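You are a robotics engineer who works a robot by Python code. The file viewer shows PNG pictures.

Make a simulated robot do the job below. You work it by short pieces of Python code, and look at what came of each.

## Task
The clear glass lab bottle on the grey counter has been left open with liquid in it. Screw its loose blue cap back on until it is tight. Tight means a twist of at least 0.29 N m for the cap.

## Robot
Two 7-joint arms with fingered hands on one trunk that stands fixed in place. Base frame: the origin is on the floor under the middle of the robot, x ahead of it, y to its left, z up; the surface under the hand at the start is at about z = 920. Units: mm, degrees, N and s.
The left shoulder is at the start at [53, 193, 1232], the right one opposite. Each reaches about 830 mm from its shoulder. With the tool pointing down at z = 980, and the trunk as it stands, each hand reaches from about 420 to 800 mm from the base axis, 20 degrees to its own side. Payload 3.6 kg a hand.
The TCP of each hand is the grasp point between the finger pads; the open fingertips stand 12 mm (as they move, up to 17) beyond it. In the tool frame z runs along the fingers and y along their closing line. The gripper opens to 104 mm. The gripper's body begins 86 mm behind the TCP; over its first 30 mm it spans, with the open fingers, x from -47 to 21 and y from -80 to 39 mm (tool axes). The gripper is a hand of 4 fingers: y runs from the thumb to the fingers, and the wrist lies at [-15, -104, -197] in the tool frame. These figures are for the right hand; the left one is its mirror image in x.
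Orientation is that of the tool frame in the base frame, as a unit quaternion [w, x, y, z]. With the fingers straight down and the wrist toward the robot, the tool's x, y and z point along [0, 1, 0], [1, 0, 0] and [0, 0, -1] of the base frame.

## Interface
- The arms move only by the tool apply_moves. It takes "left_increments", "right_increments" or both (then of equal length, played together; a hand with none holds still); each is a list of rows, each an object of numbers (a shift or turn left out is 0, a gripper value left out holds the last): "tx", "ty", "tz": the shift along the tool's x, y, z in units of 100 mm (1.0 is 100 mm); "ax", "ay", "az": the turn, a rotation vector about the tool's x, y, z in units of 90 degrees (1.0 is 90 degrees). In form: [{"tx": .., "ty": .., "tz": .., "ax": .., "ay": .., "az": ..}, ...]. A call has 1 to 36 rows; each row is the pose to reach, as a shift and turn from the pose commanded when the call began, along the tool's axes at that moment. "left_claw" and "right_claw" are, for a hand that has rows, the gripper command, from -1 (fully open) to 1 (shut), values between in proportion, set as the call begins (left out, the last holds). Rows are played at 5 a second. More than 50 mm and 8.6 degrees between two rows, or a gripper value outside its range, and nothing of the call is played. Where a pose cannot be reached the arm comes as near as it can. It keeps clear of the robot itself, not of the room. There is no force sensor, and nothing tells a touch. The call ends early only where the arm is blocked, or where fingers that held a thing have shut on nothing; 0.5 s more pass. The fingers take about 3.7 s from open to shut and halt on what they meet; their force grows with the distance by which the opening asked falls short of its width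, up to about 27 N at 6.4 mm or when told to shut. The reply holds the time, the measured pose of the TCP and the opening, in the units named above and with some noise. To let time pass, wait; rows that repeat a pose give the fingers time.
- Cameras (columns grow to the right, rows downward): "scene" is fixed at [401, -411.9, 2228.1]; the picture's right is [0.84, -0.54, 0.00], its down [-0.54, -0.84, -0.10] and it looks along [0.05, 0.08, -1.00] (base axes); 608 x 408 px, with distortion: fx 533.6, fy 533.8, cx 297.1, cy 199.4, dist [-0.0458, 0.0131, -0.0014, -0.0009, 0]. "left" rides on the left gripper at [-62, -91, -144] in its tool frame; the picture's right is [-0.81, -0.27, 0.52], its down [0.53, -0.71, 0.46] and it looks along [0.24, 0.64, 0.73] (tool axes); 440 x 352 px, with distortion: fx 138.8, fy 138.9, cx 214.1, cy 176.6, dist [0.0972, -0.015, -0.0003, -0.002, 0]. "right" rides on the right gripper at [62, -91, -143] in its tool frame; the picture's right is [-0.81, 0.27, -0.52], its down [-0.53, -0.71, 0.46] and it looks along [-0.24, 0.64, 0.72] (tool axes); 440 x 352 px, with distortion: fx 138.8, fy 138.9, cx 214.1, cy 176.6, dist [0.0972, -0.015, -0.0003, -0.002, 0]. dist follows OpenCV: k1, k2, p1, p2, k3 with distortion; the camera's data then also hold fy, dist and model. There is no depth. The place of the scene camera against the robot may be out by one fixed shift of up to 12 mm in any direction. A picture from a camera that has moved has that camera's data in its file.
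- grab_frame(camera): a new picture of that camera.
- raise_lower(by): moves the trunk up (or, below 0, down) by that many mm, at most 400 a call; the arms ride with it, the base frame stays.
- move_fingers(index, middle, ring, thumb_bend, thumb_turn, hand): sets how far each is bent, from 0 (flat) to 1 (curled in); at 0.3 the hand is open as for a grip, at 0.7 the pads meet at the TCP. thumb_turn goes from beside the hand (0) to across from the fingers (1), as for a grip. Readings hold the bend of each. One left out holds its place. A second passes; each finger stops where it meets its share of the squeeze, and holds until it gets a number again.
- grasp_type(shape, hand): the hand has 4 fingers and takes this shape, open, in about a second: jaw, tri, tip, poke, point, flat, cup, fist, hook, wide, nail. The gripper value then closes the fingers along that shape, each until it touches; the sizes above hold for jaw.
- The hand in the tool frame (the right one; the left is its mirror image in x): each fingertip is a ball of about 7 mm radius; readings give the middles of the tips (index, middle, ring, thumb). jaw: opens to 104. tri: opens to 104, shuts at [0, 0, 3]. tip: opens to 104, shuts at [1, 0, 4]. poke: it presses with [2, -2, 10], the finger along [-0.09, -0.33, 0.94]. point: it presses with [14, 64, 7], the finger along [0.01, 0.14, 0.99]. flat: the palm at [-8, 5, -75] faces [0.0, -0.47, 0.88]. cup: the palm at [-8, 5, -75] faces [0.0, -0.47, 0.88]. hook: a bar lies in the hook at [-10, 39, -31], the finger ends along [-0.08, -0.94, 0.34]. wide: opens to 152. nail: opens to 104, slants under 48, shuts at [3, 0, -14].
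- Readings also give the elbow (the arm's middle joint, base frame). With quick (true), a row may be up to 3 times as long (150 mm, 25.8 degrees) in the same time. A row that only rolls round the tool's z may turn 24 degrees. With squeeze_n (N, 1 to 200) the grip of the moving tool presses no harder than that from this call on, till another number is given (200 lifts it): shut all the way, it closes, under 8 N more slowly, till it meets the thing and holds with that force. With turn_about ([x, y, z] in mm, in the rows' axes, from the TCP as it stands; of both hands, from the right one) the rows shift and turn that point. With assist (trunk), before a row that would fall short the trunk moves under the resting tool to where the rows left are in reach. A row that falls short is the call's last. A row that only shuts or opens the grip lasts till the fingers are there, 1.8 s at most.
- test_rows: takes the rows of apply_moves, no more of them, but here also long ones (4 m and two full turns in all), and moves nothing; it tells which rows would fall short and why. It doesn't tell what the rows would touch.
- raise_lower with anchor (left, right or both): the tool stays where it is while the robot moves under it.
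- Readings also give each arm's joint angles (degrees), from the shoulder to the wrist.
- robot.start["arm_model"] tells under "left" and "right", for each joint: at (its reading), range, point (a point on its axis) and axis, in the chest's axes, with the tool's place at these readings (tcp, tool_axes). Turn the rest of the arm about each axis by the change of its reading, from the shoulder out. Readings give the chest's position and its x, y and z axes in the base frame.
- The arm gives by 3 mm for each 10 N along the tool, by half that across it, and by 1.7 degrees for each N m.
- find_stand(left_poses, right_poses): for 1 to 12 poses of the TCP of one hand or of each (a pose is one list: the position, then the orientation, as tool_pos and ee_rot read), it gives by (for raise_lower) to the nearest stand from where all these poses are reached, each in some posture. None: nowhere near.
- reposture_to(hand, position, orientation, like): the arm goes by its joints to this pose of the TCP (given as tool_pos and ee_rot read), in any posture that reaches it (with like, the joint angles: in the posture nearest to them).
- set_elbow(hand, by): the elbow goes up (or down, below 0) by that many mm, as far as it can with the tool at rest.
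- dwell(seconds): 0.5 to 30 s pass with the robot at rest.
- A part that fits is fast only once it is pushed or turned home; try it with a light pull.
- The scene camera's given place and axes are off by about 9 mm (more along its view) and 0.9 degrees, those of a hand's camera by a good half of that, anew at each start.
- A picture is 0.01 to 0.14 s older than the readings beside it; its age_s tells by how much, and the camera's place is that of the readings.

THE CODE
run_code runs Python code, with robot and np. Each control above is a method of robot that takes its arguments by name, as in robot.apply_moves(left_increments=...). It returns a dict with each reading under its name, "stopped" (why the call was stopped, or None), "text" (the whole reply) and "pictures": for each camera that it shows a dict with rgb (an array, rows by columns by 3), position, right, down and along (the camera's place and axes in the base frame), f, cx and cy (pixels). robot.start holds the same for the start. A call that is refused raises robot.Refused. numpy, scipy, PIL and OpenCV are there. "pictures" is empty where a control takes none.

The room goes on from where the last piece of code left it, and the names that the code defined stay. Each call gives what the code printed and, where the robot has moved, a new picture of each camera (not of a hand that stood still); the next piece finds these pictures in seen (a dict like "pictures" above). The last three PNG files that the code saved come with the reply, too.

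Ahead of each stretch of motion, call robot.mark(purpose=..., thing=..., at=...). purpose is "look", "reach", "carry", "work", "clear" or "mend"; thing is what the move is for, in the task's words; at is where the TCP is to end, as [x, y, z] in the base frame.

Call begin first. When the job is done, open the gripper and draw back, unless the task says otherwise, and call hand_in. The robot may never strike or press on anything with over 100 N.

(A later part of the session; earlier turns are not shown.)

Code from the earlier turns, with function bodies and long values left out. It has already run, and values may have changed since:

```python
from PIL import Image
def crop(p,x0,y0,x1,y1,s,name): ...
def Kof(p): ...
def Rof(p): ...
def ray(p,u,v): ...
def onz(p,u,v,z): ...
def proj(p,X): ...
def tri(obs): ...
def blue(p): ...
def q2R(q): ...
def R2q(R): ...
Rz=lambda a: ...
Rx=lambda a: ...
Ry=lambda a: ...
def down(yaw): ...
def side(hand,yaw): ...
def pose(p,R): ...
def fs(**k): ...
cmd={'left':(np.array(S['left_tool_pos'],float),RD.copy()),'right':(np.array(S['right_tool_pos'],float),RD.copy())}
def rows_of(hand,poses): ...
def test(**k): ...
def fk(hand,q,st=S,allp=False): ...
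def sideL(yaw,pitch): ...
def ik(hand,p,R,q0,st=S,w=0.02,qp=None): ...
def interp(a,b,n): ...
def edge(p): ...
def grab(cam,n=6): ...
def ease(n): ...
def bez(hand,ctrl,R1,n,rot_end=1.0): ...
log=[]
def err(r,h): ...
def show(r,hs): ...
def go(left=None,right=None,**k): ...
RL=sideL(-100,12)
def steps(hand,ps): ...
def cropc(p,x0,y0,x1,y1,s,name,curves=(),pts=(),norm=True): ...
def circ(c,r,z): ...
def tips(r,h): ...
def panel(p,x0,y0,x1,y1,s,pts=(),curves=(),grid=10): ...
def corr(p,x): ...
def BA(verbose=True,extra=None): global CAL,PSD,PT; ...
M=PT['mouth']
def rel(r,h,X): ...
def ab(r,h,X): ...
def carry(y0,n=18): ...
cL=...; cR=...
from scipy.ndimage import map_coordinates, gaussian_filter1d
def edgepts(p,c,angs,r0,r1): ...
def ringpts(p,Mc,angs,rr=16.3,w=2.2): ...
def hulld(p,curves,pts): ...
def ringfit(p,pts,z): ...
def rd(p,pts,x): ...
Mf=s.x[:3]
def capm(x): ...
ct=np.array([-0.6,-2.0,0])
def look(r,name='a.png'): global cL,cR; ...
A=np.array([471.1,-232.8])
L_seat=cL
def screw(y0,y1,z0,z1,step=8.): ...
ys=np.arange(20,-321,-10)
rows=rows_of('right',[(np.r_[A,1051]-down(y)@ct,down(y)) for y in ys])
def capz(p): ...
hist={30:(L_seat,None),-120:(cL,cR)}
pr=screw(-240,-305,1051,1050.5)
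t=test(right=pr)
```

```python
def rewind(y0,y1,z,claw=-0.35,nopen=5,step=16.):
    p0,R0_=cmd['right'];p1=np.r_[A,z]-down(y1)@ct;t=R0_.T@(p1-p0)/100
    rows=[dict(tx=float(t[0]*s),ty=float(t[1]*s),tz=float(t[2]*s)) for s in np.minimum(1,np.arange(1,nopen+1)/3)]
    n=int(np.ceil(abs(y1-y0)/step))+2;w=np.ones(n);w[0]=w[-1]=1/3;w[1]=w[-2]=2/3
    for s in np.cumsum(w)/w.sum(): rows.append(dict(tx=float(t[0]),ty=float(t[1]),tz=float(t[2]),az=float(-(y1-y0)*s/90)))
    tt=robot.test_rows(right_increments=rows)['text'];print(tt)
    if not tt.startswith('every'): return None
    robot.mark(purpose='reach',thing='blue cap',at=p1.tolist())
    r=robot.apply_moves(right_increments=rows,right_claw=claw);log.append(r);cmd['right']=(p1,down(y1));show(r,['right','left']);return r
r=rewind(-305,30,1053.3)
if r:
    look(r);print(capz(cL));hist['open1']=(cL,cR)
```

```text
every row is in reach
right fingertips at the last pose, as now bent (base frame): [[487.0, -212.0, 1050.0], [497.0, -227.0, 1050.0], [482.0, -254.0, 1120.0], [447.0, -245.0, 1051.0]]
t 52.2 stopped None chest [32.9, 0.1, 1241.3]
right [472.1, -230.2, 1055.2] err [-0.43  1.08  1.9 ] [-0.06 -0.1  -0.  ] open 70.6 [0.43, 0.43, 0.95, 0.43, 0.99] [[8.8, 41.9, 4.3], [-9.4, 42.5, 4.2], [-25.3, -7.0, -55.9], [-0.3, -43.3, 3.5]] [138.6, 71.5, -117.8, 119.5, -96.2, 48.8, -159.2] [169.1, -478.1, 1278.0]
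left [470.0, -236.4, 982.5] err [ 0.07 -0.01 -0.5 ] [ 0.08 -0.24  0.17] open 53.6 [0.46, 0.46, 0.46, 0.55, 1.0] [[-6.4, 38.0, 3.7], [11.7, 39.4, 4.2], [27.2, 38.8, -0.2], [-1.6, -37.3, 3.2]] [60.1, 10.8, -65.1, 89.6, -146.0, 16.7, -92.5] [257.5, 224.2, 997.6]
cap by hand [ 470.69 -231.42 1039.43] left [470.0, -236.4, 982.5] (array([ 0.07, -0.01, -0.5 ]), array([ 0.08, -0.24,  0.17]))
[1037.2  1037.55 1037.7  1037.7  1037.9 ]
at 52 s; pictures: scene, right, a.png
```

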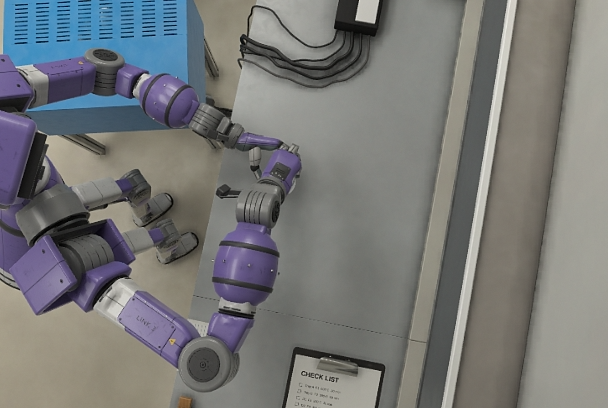

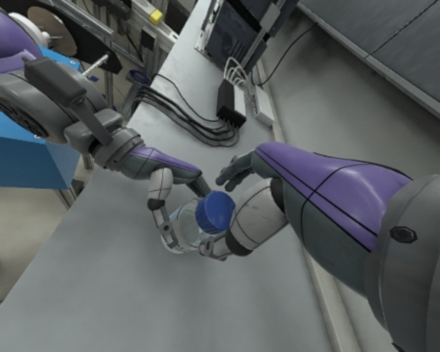

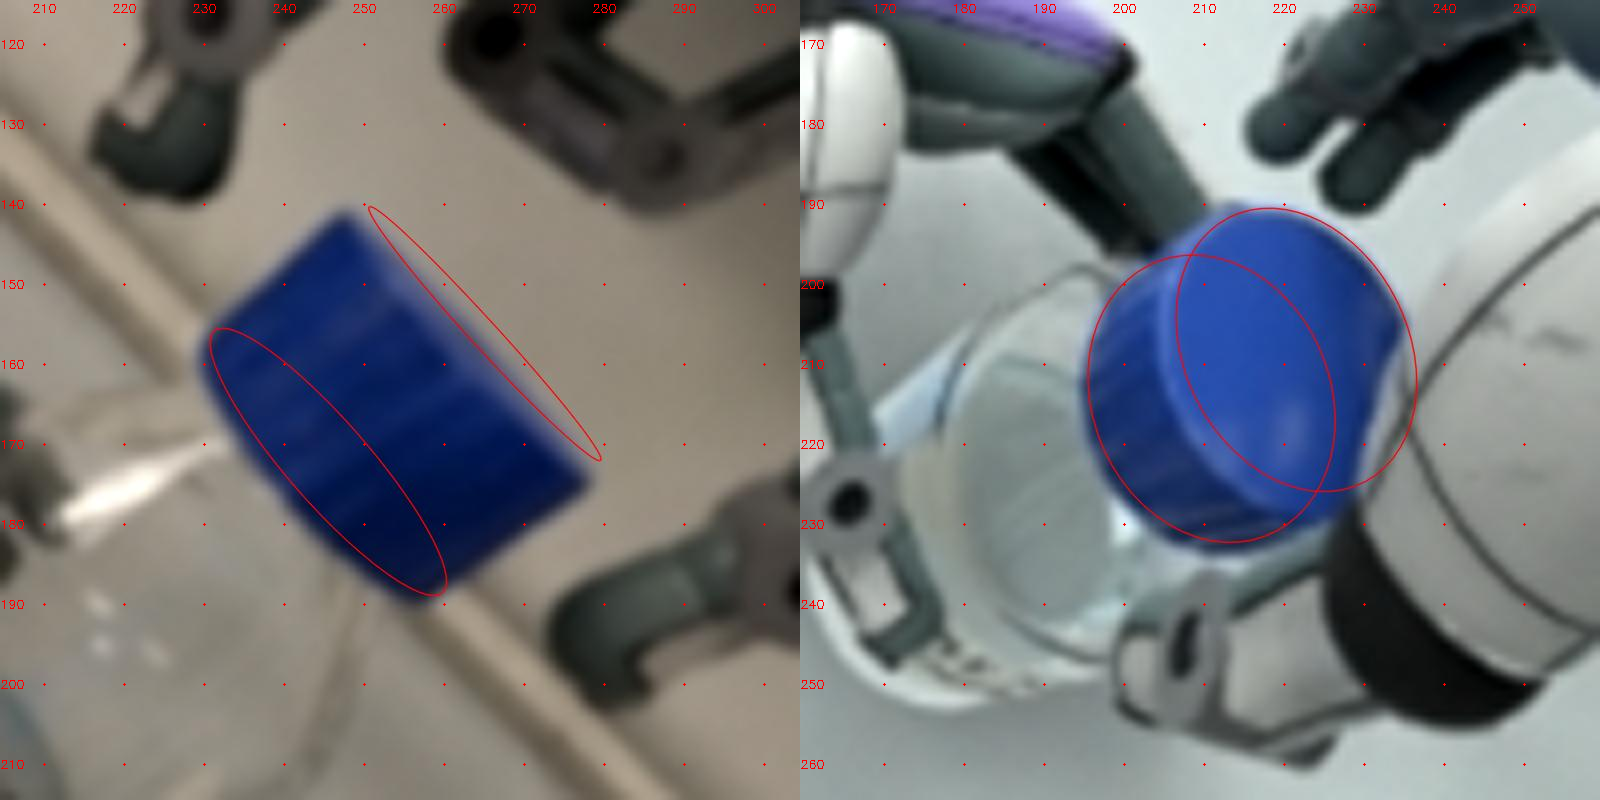

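```python
g=(np.r_[A,1051.5]-down(30)@ct,down(30))
pr=[g]*8+screw(30,-25,1051.5,1050.5)
robot.mark(purpose='work',thing='blue cap',at=pr[-1][0].tolist())
r=go(right=pr,right_claw=1);look(r);print(capz(cL));hist['b-25']=(cL,cR);show(r,['left'])
```

```text
t 55.9 stopped None chest [34.1, -0.5, 1239.8]
right [473.4, -230.8, 1052.3] err [0.23 2.3  1.8 ] [-0.04 -0.16  0.35] open 35.2 [0.58, 0.58, 1.0, 0.55, 1.0] [[8.8, 21.7, 4.0], [-9.0, 23.1, 4.6], [-24.7, -3.6, -66.4], [-0.7, -31.4, 3.4]] [140.0, 58.1, -119.5, 127.3, -119.3, 79.4, -82.8] [224.1, -444.5, 1308.8]
cap by hand [ 471.63 -230.33 1036.53] left [470.5, -235.6, 983.6] (array([0.57, 0.79, 0.6 ]), array([ 0.34, -0.02,  0.07]))
[1036.6  1036.75 1037.15 1036.3  1030.25]
t 55.9 stopped None chest [34.1, -0.5, 1239.8]
left [470.5, -235.6, 983.6] err [0.57 0.79 0.6 ] [ 0.34 -0.02  0.07] open 53.6 [0.46, 0.46, 0.46, 0.55, 1.0] [[-6.4, 38.0, 3.7], [11.7, 39.4, 4.2], [27.2, 38.8, -0.2], [-0.3, -36.7, 3.0]] [60.3, 10.9, -65.0, 90.0, -145.9, 17.1, -92.4] [255.7, 226.6, 997.6]
at 56 s; pictures: scene, right, a.png
```

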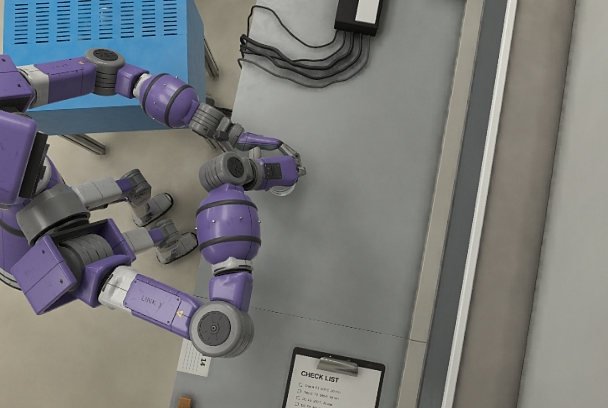

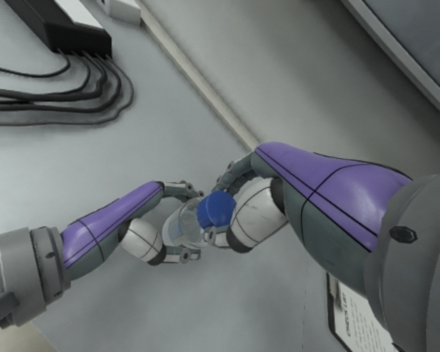

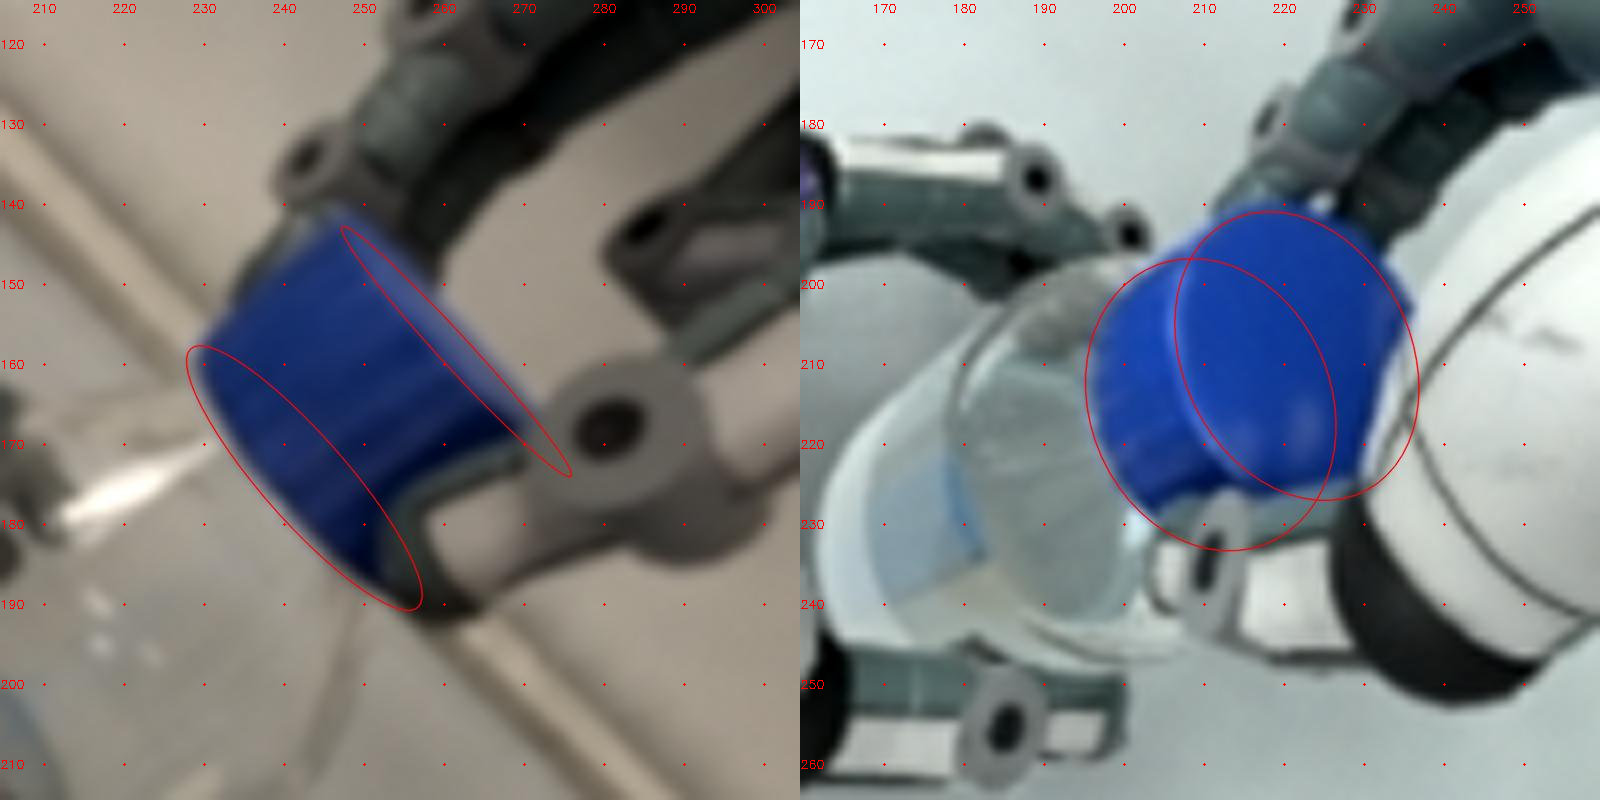

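```python
def turn(y0,y1,z1,key):
    pr=screw(y0,y1,cmd['right'][0][2],z1);t=test(right=pr)
    if not t.startswith('every'): print(t);return
    robot.mark(purpose='work',thing='blue cap',at=pr[-1][0].tolist())
    r=go(right=pr);look(r);print(capz(cL));hist[key]=(cL,cR);show(r,['left']);return r
r=turn(-25,-80,1050,'b-80')
```

```text
t 58.0 stopped None chest [36.3, -0.0, 1236.5]
right [472.5, -234.5, 1052.1] err [0.46 0.17 2.1 ] [-0.23 -0.02  0.91] open 31.3 [0.6, 0.57, 1.0, 0.58, 1.0] [[9.4, 20.4, 4.0], [-8.0, 24.4, 4.2], [-24.7, -3.6, -66.4], [-6.3, -29.7, 2.6]] [135.8, 40.2, -116.2, 111.1, -98.2, 104.8, -35.8] [293.9, -372.7, 1319.9]
cap by hand [ 471.84 -232.81 1036.33] left [469.0, -236.5, 984.2] (array([-0.93, -0.11,  1.2 ]), array([ 0.22, -0.06, -0.62]))
[1035.9  1033.6  1035.05 1035.55 1035.5 ]
t 58.0 stopped None chest [36.3, -0.0, 1236.5]
left [469.0, -236.5, 984.2] err [-0.93 -0.11  1.2 ] [ 0.22 -0.06 -0.62] open 54.0 [0.47, 0.46, 0.46, 0.55, 1.0] [[-6.5, 36.8, 4.1], [11.7, 39.4, 4.2], [28.0, 39.6, -0.2], [0.8, -37.7, 2.7]] [61.5, 11.4, -65.8, 90.4, -144.7, 17.0, -92.5] [260.8, 229.7, 996.2]
at 58 s; pictures: scene, right, a.png
```

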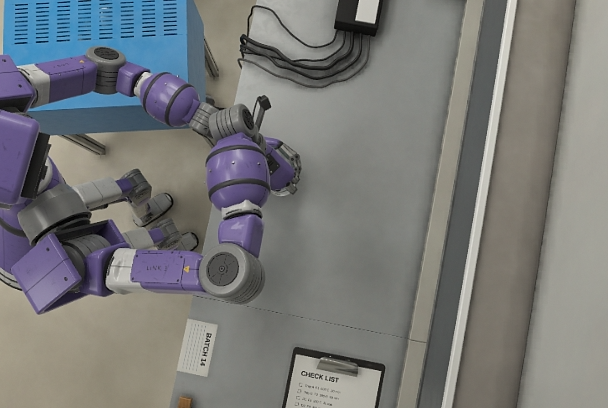

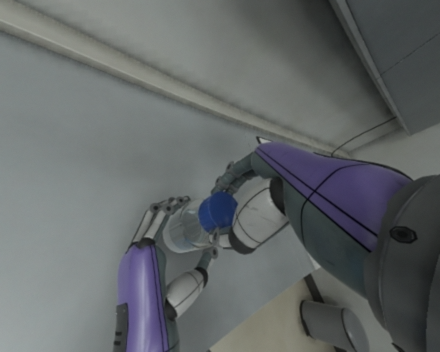

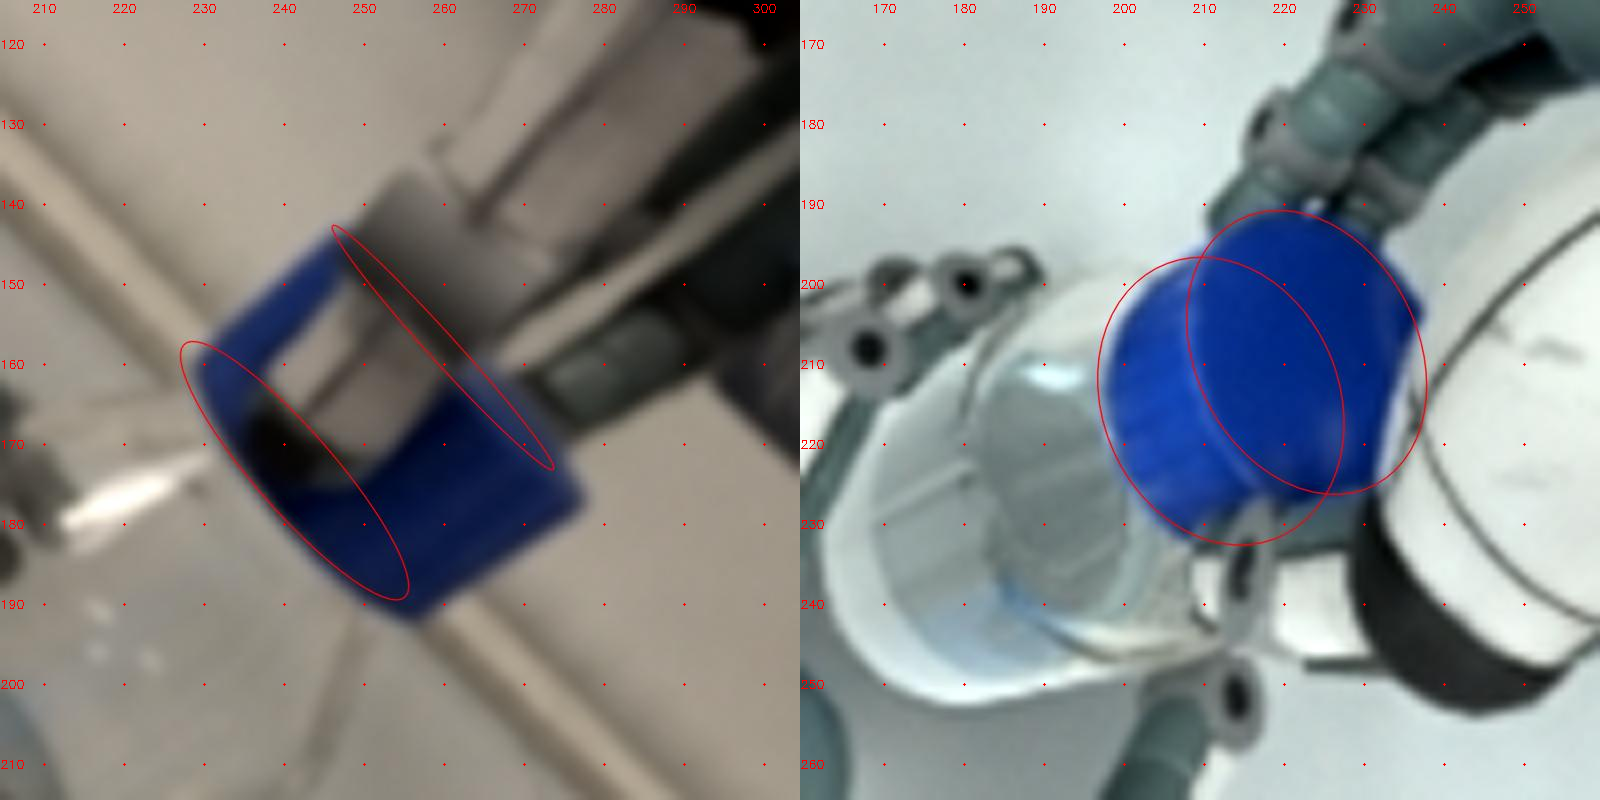

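```python
r=turn(-80,-90,1050,'b-90')
a=[panel(hist[k][1],160,175,250,265,6) for k in ('b-80','b-90')];b=[panel(hist[k][0],165,130,290,260,6) for k in ('b-80','b-90')]
Image.fromarray(np.hstack(a)).save('b.png');Image.fromarray(np.hstack(b)).save('c.png')
```

```text
t 59.1 stopped None chest [33.2, 0.7, 1241.2]
right [472.9, -234.6, 1051.7] err [1.2 0.2 1.7] [-0.34 -0.23  1.49] open 30.5 [0.6, 0.57, 1.0, 0.58, 1.0] [[9.6, 20.5, 3.4], [-7.6, 24.3, 4.0], [-24.7, -3.6, -66.4], [-4.8, -29.8, 1.6]] [135.6, 37.1, -118.5, 106.3, -92.9, 105.1, -28.9] [299.2, -360.6, 1327.4]
cap by hand [ 472.59 -232.85 1035.92] left [469.0, -236.1, 984.0] (array([-0.93,  0.29,  1.  ]), array([ 0.11,  0.01, -1.19]))
[1033.75 1034.1  1035.9  1035.65 1035.85]
t 59.1 stopped None chest [33.2, 0.7, 1241.2]
left [469.0, -236.1, 984.0] err [-0.93  0.29  1.  ] [ 0.11  0.01 -1.19] open 54.7 [0.47, 0.46, 0.46, 0.55, 1.0] [[-5.7, 38.3, 3.8], [11.7, 39.4, 4.2], [28.0, 39.6, -0.2], [0.8, -37.7, 2.7]] [62.1, 11.7, -67.2, 89.2, -143.3, 15.4, -92.7] [264.9, 230.5, 1003.1]
at 59 s; pictures: scene, right, a.png, b.png, c.png
```

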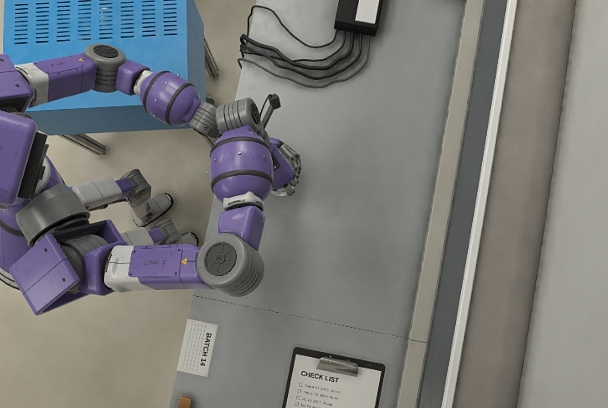

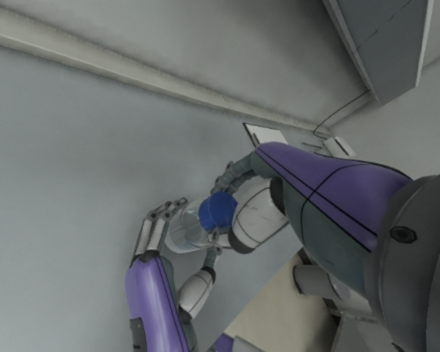

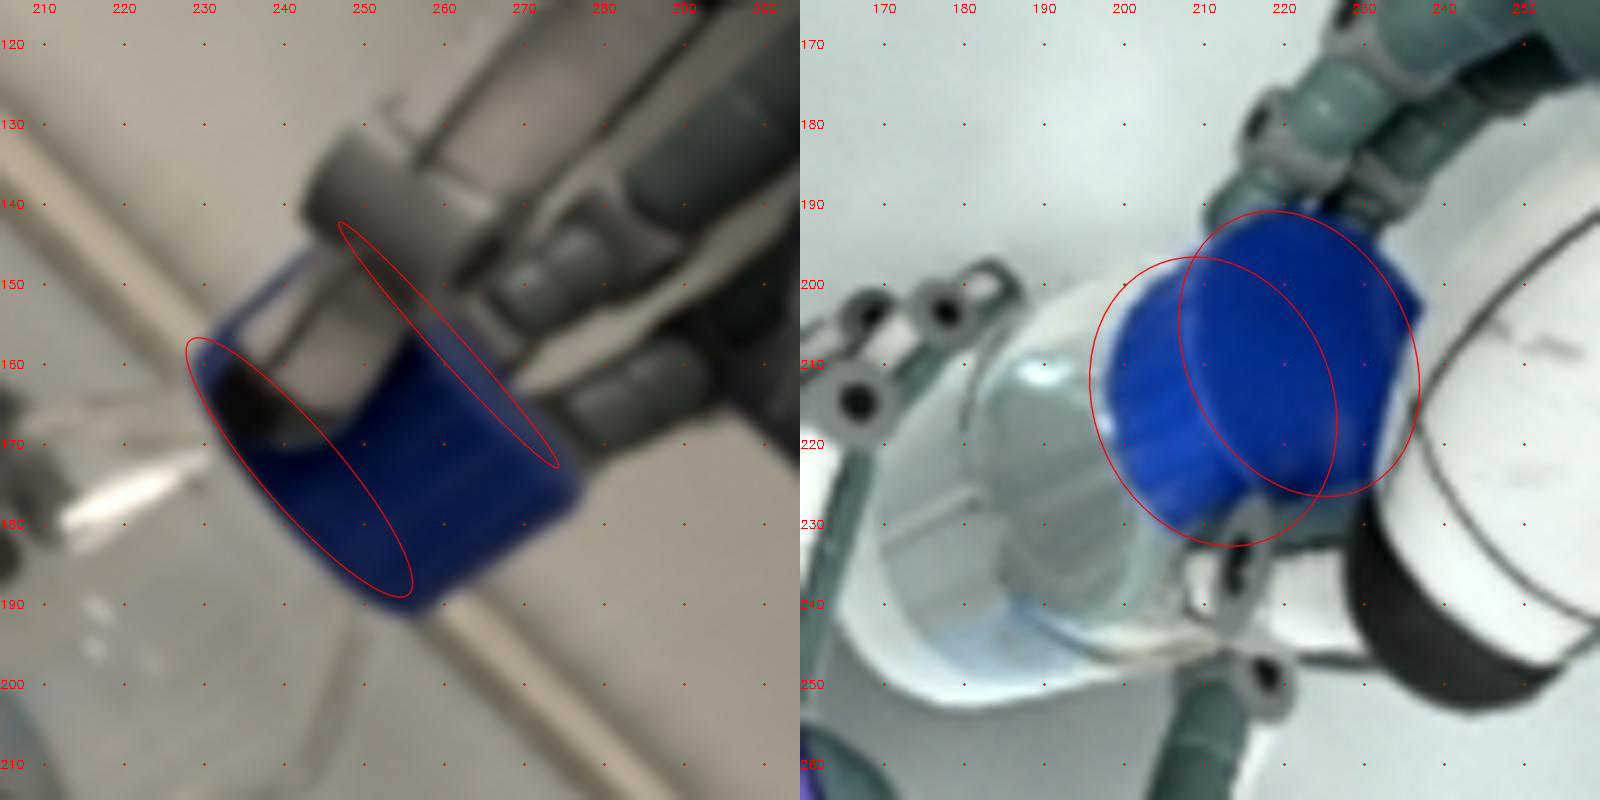

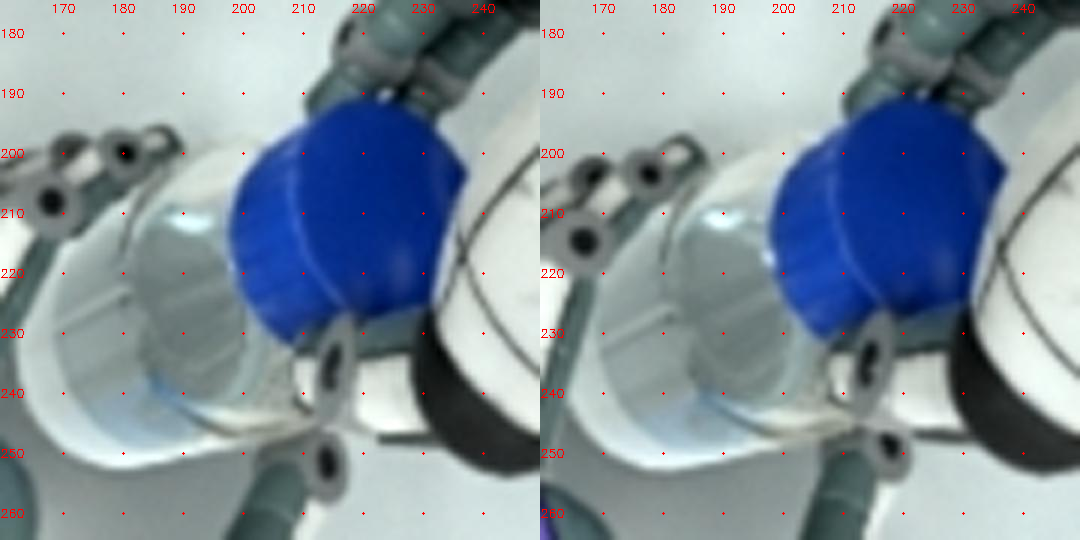

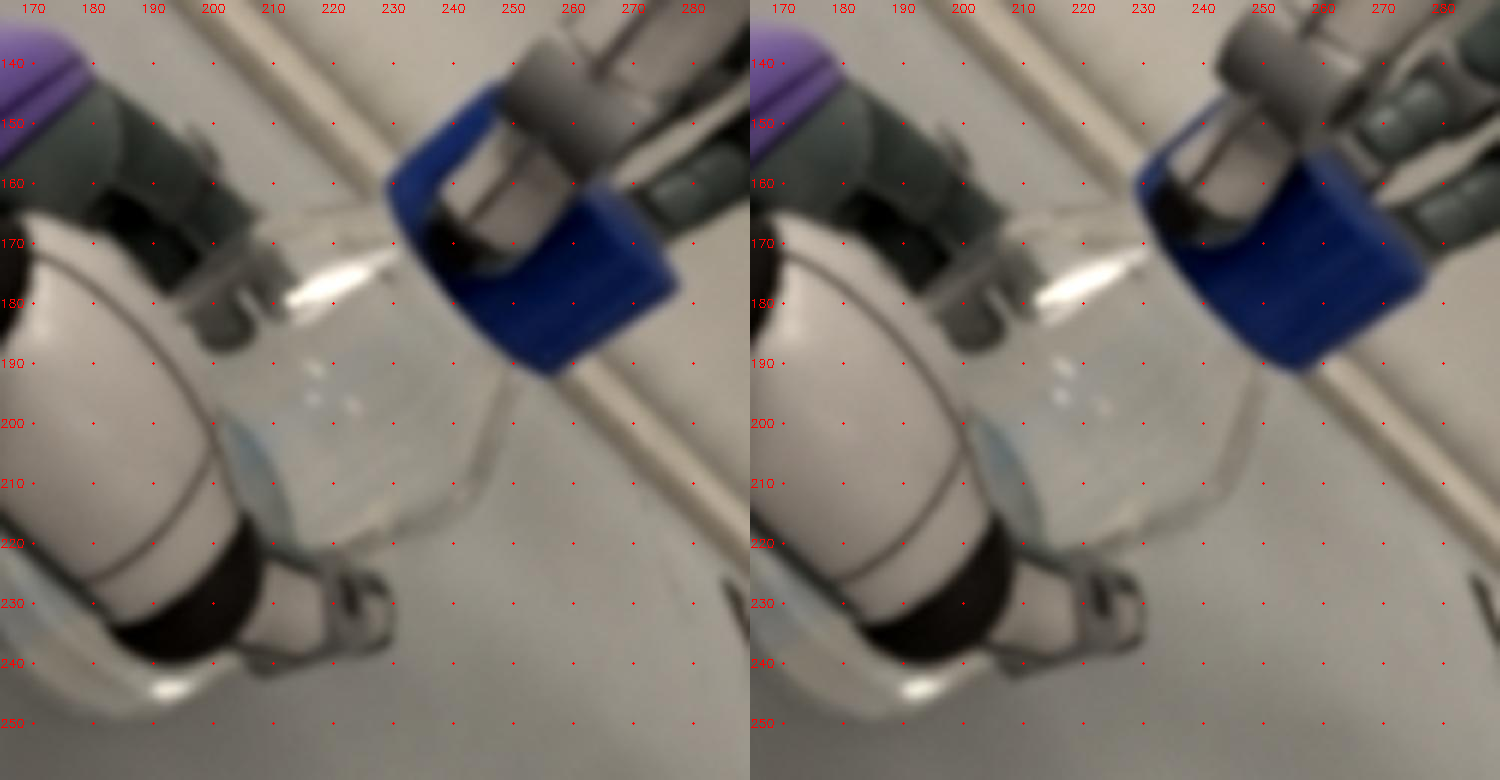

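```python
Lout=cmd['left'][0]-RL[:,2]*120+[0,0,25]
pl=[cmd['left']]*4+bez('left',[cmd['left'][0]-RL[:,2]*70,Lout],RL,9)
p0=cmd['right'][0]
pr=[cmd['right']]*7+bez('right',[p0+[0,0,20],p0+[0,-8,28]],down(-90),6)
t=test(left=pl,right=pr);print(t)
if t.startswith('every'):
    robot.mark(purpose='clear',thing='clear glass lab bottle',at=Lout.tolist())
    r=go(left=pl,right=pr,left_claw=-1)
    st20=r;R20=grab('right');L20=grab('left');cR=corr(R20,CAL['right']);cL=corr(L20,CAL['left'])
    c=ab(r,'right',ct);dz=r['right_tool_pos'][2]-1052
    c2=[circ(c,22.9,1036+dz),circ(c,22.9,1060.5+dz),circ(c,34,920+dz),circ(c,34,1000+dz)]
    Image.fromarray(np.hstack([panel(cR,150,170,250,270,8,curves=c2),panel(cL,200,165,300,265,8,curves=c2)])).save('a.png')
```

```text
every row is in reach
left fingertips at the last pose, as now bent (base frame): [[527.0, -132.0, 1038.0], [528.0, -128.0, 1021.0], [530.0, -121.0, 1005.0], [452.0, -116.0, 1031.0]]
right fingertips at the last pose, as now bent (base frame): [[482.0, -262.0, 1076.0], [465.0, -266.0, 1075.0], [447.0, -238.0, 1145.0], [467.0, -212.0, 1077.0]]
t 63.3 stopped None chest [35.1, -0.1, 1239.2]
left [489.9, -119.9, 1032.0] err [-0.42  0.89 -0.95] [0.23 0.19 0.33] open 101.9 [0.31, 0.3, 0.3, 0.3, 0.97] [[-6.1, 59.3, 2.4], [10.7, 59.0, 4.1], [28.0, 58.8, 0.1], [1.3, -59.2, 1.1]] [71.2, 32.7, -69.9, 103.2, -128.9, 13.0, -91.8] [270.0, 339.4, 1059.0]
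right [474.3, -240.9, 1078.6] err [2.6 1.9 0.6] [-0.11 -0.    0.23] open 32.1 [0.6, 0.58, 1.0, 0.55, 1.0] [[8.2, 20.7, 3.0], [-9.1, 23.2, 4.1], [-24.7, -3.6, -66.4], [-1.0, -31.6, 3.2]] [142.2, 36.9, -122.0, 105.6, -88.5, 104.4, -31.1] [288.7, -359.5, 1353.9]
at 63 s; pictures: scene, right, left, a.png
```

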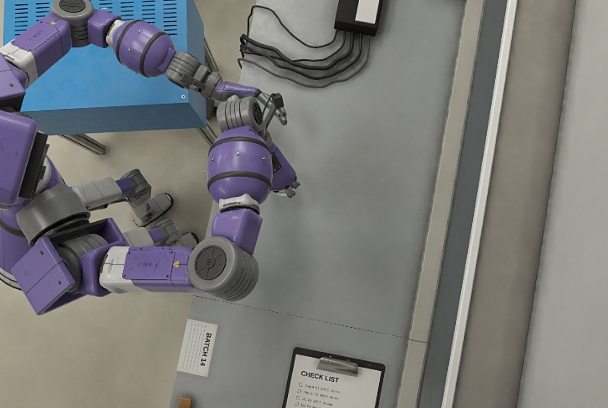

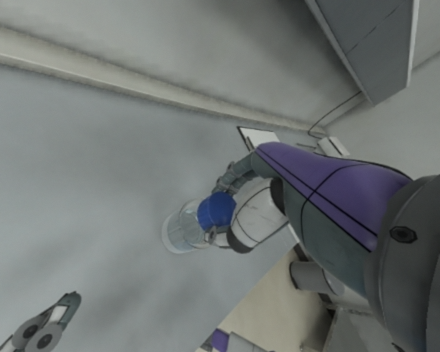

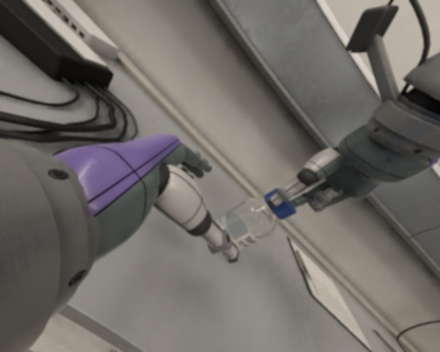

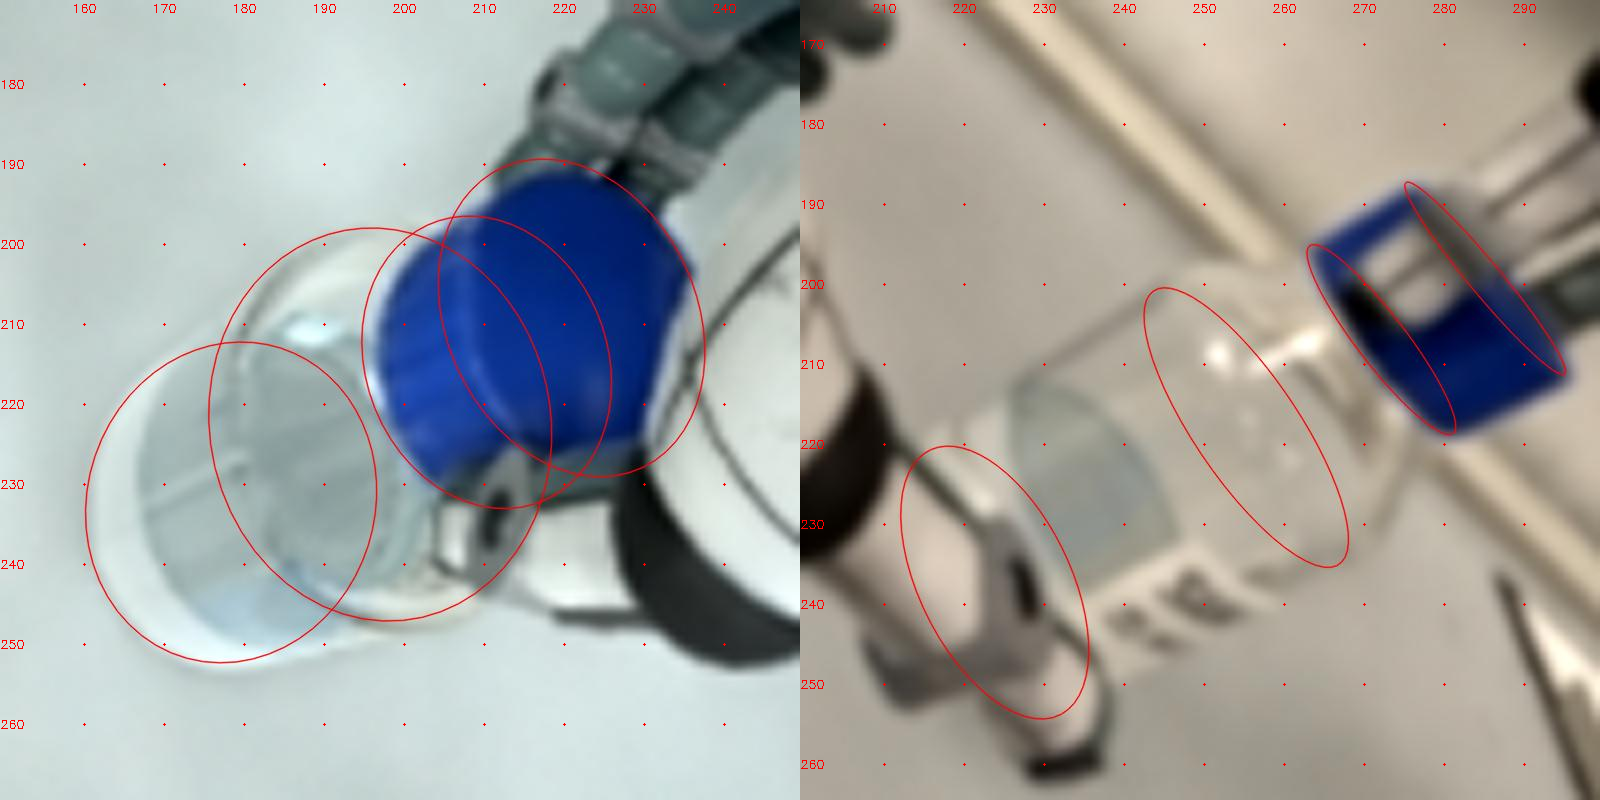

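```python
Bt=np.r_[M[:2]-[0.5,1],1051.5]-down(-85)@ct
pr=bez('right',[[471,-350,1092],Bt+[0,0,45],Bt+[0,0,25],Bt],down(-85),22,rot_end=.8)
t=test(right=pr);print(t,steps('right',pr))
if t.startswith('every'):
    robot.mark(purpose='carry',thing='clear glass lab bottle',at=Bt.tolist())
    r=go(right=pr)
    cR=corr(grab('right'),CAL['right']);cL=corr(grab('left'),CAL['left'])
    c=ab(r,'right',ct);print(c)
    c2=[circ(c,22.9,1036),circ(c,22.9,1060.5),circ(c,34,920),circ(c,34,1000)]
    Image.fromarray(np.hstack([panel(cR,150,170,250,270,8,curves=c2),panel(cL,250,165,350,265,8,curves=c2)])).save('a.png')
```

```text
every row is in reach
right fingertips at the last pose, as now bent (base frame): [[481.0, -623.0, 1049.0], [464.0, -626.0, 1048.0], [446.0, -601.0, 1118.0], [468.0, -572.0, 1049.0]] (np.float64(38.81694267919531), np.float64(0.44473386960401484))
t 67.7 stopped None chest [36.8, 0.3, 1237.9]
right [471.9, -603.6, 1052.3] err [ 1.07 -0.32  0.8 ] [ 0.12 -0.11  0.04] open 32.1 [0.59, 0.58, 1.0, 0.55, 1.0] [[8.2, 21.2, 3.2], [-9.1, 23.2, 4.1], [-24.7, -3.6, -66.4], [1.0, -30.4, 2.4]] [141.4, 73.7, -125.1, 79.3, -118.1, 84.4, -88.6] [160.9, -485.5, 1267.2]
[ 471.13 -601.66 1052.3 ]
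at 68 s; pictures: scene, right, a.png
```

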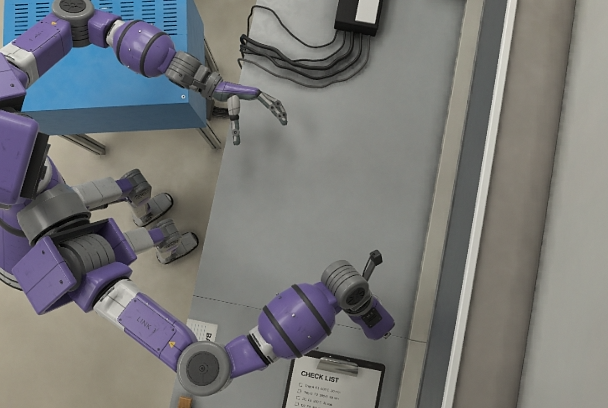

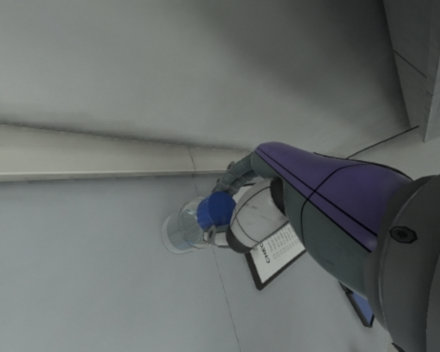

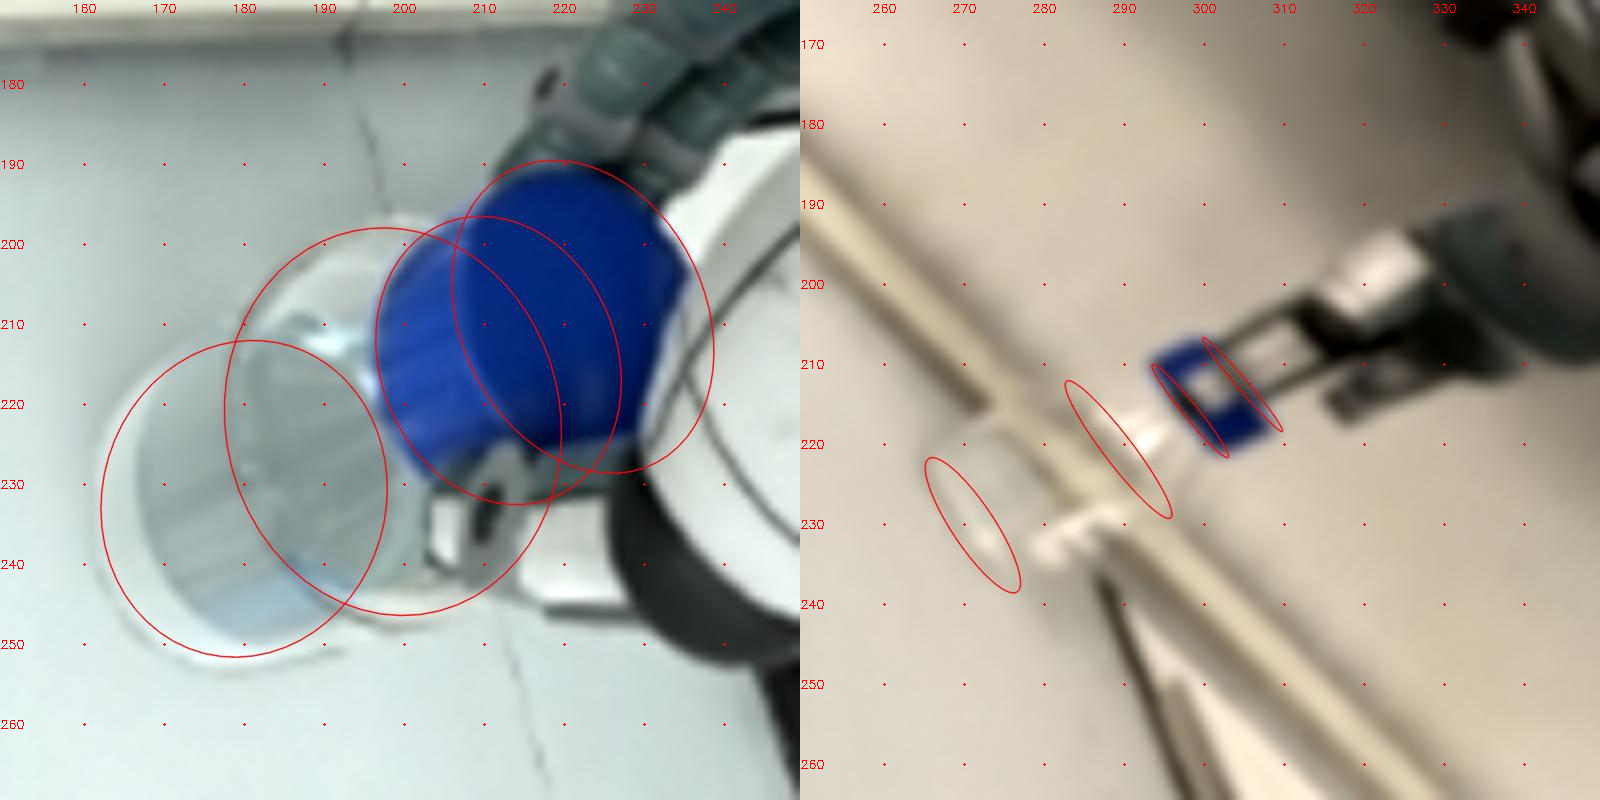

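```python
p0=cmd['right'][0];E=np.array([400,-480,1180.])
pr=[cmd['right']]*5+bez('right',[p0+[0,0,80],p0+[0,0,125],E],down(-75),12)
t=test(right=pr);print(t,steps('right',pr))
if t.startswith('every'):
    robot.mark(purpose='clear',thing='blue cap',at=E.tolist())
    r=go(right=pr,right_claw=-1);show(r,['left'])
    cR=corr(grab('right'),CAL['right']);cL=corr(grab('left'),CAL['left']);cS=corr(grab('scene'),CAL['scene'])
    c2=[circ(M,22.9,1036),circ(M,22.9,1060.5),circ(M,34,920)]
    u,v=proj(cR,np.r_[M[:2],1000])[0].astype(int)
    Image.fromarray(np.hstack([panel(cR,u-35,v-35,u+35,v+35,8,curves=c2),panel(cL,250,185,320,255,8,curves=c2),panel(cS,332,273,402,343,8,curves=c2)])).save('a.png')
```

```text
every row is in reach
right fingertips at the last pose, as now bent (base frame): [[414.0, -497.0, 1176.0], [398.0, -504.0, 1176.0], [375.0, -482.0, 1246.0], [392.0, -449.0, 1177.0]] (np.float64(29.08384372068583), np.float64(1.2940952255126028))
t 73.0 stopped None chest [36.5, 0.4, 1237.9]
right [399.0, -479.3, 1180.9] err [-1.   0.7  0.9] [-0.11 -0.01 -0.3 ] open 98.4 [0.33, 0.3, 0.95, 0.33, 0.97] [[7.6, 54.2, 3.7], [-9.2, 59.5, 5.0], [-24.7, -7.8, -56.3], [-0.3, -60.7, 2.0]] [156.8, 81.3, -111.1, 111.1, -114.9, 115.0, -89.2] [114.0, -495.9, 1276.9]
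t 73.0 stopped None chest [36.5, 0.4, 1237.9]
left [489.8, -120.1, 1032.1] err [-0.52  0.69 -0.85] [0.28 0.02 0.25] open 101.9 [0.31, 0.3, 0.3, 0.3, 0.97] [[-6.1, 59.3, 2.4], [10.7, 59.0, 4.1], [28.0, 58.8, 0.1], [1.3, -59.2, 1.1]] [71.4, 32.7, -69.7, 103.5, -128.9, 13.3, -91.7] [273.8, 337.4, 1059.9]
at 73 s; pictures: scene, right, a.png
```

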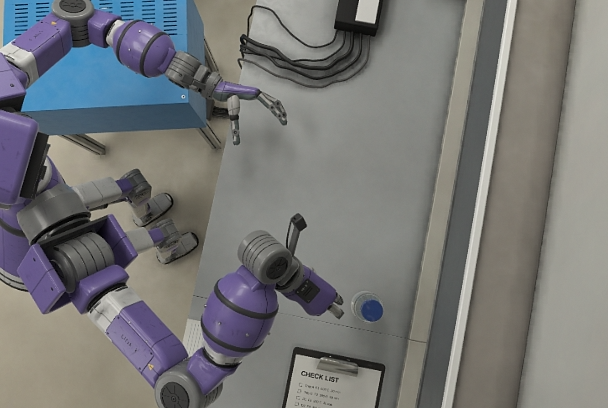

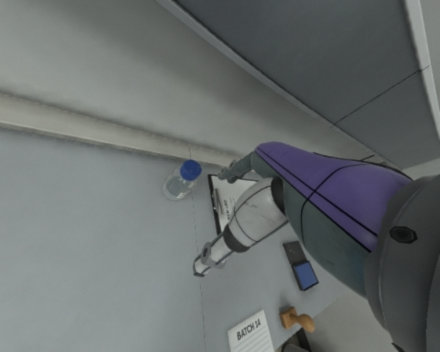

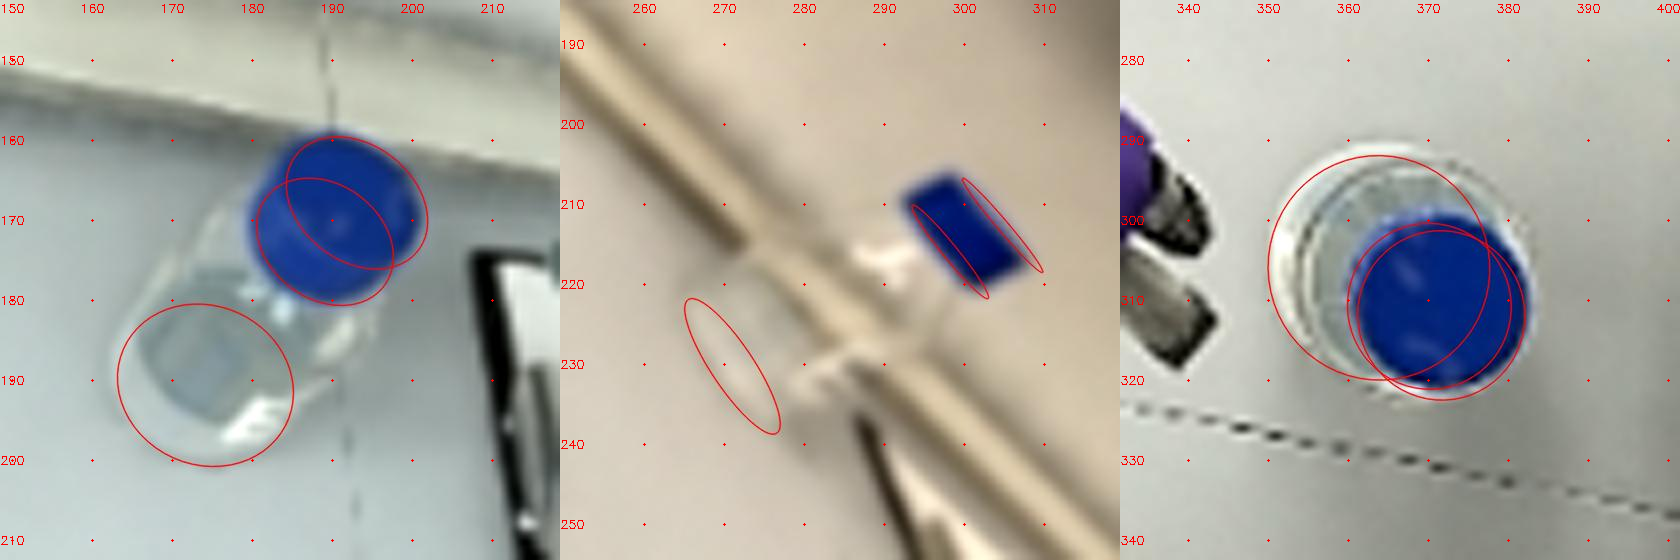

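Request:
hand_in()

```text
Handed in.
```

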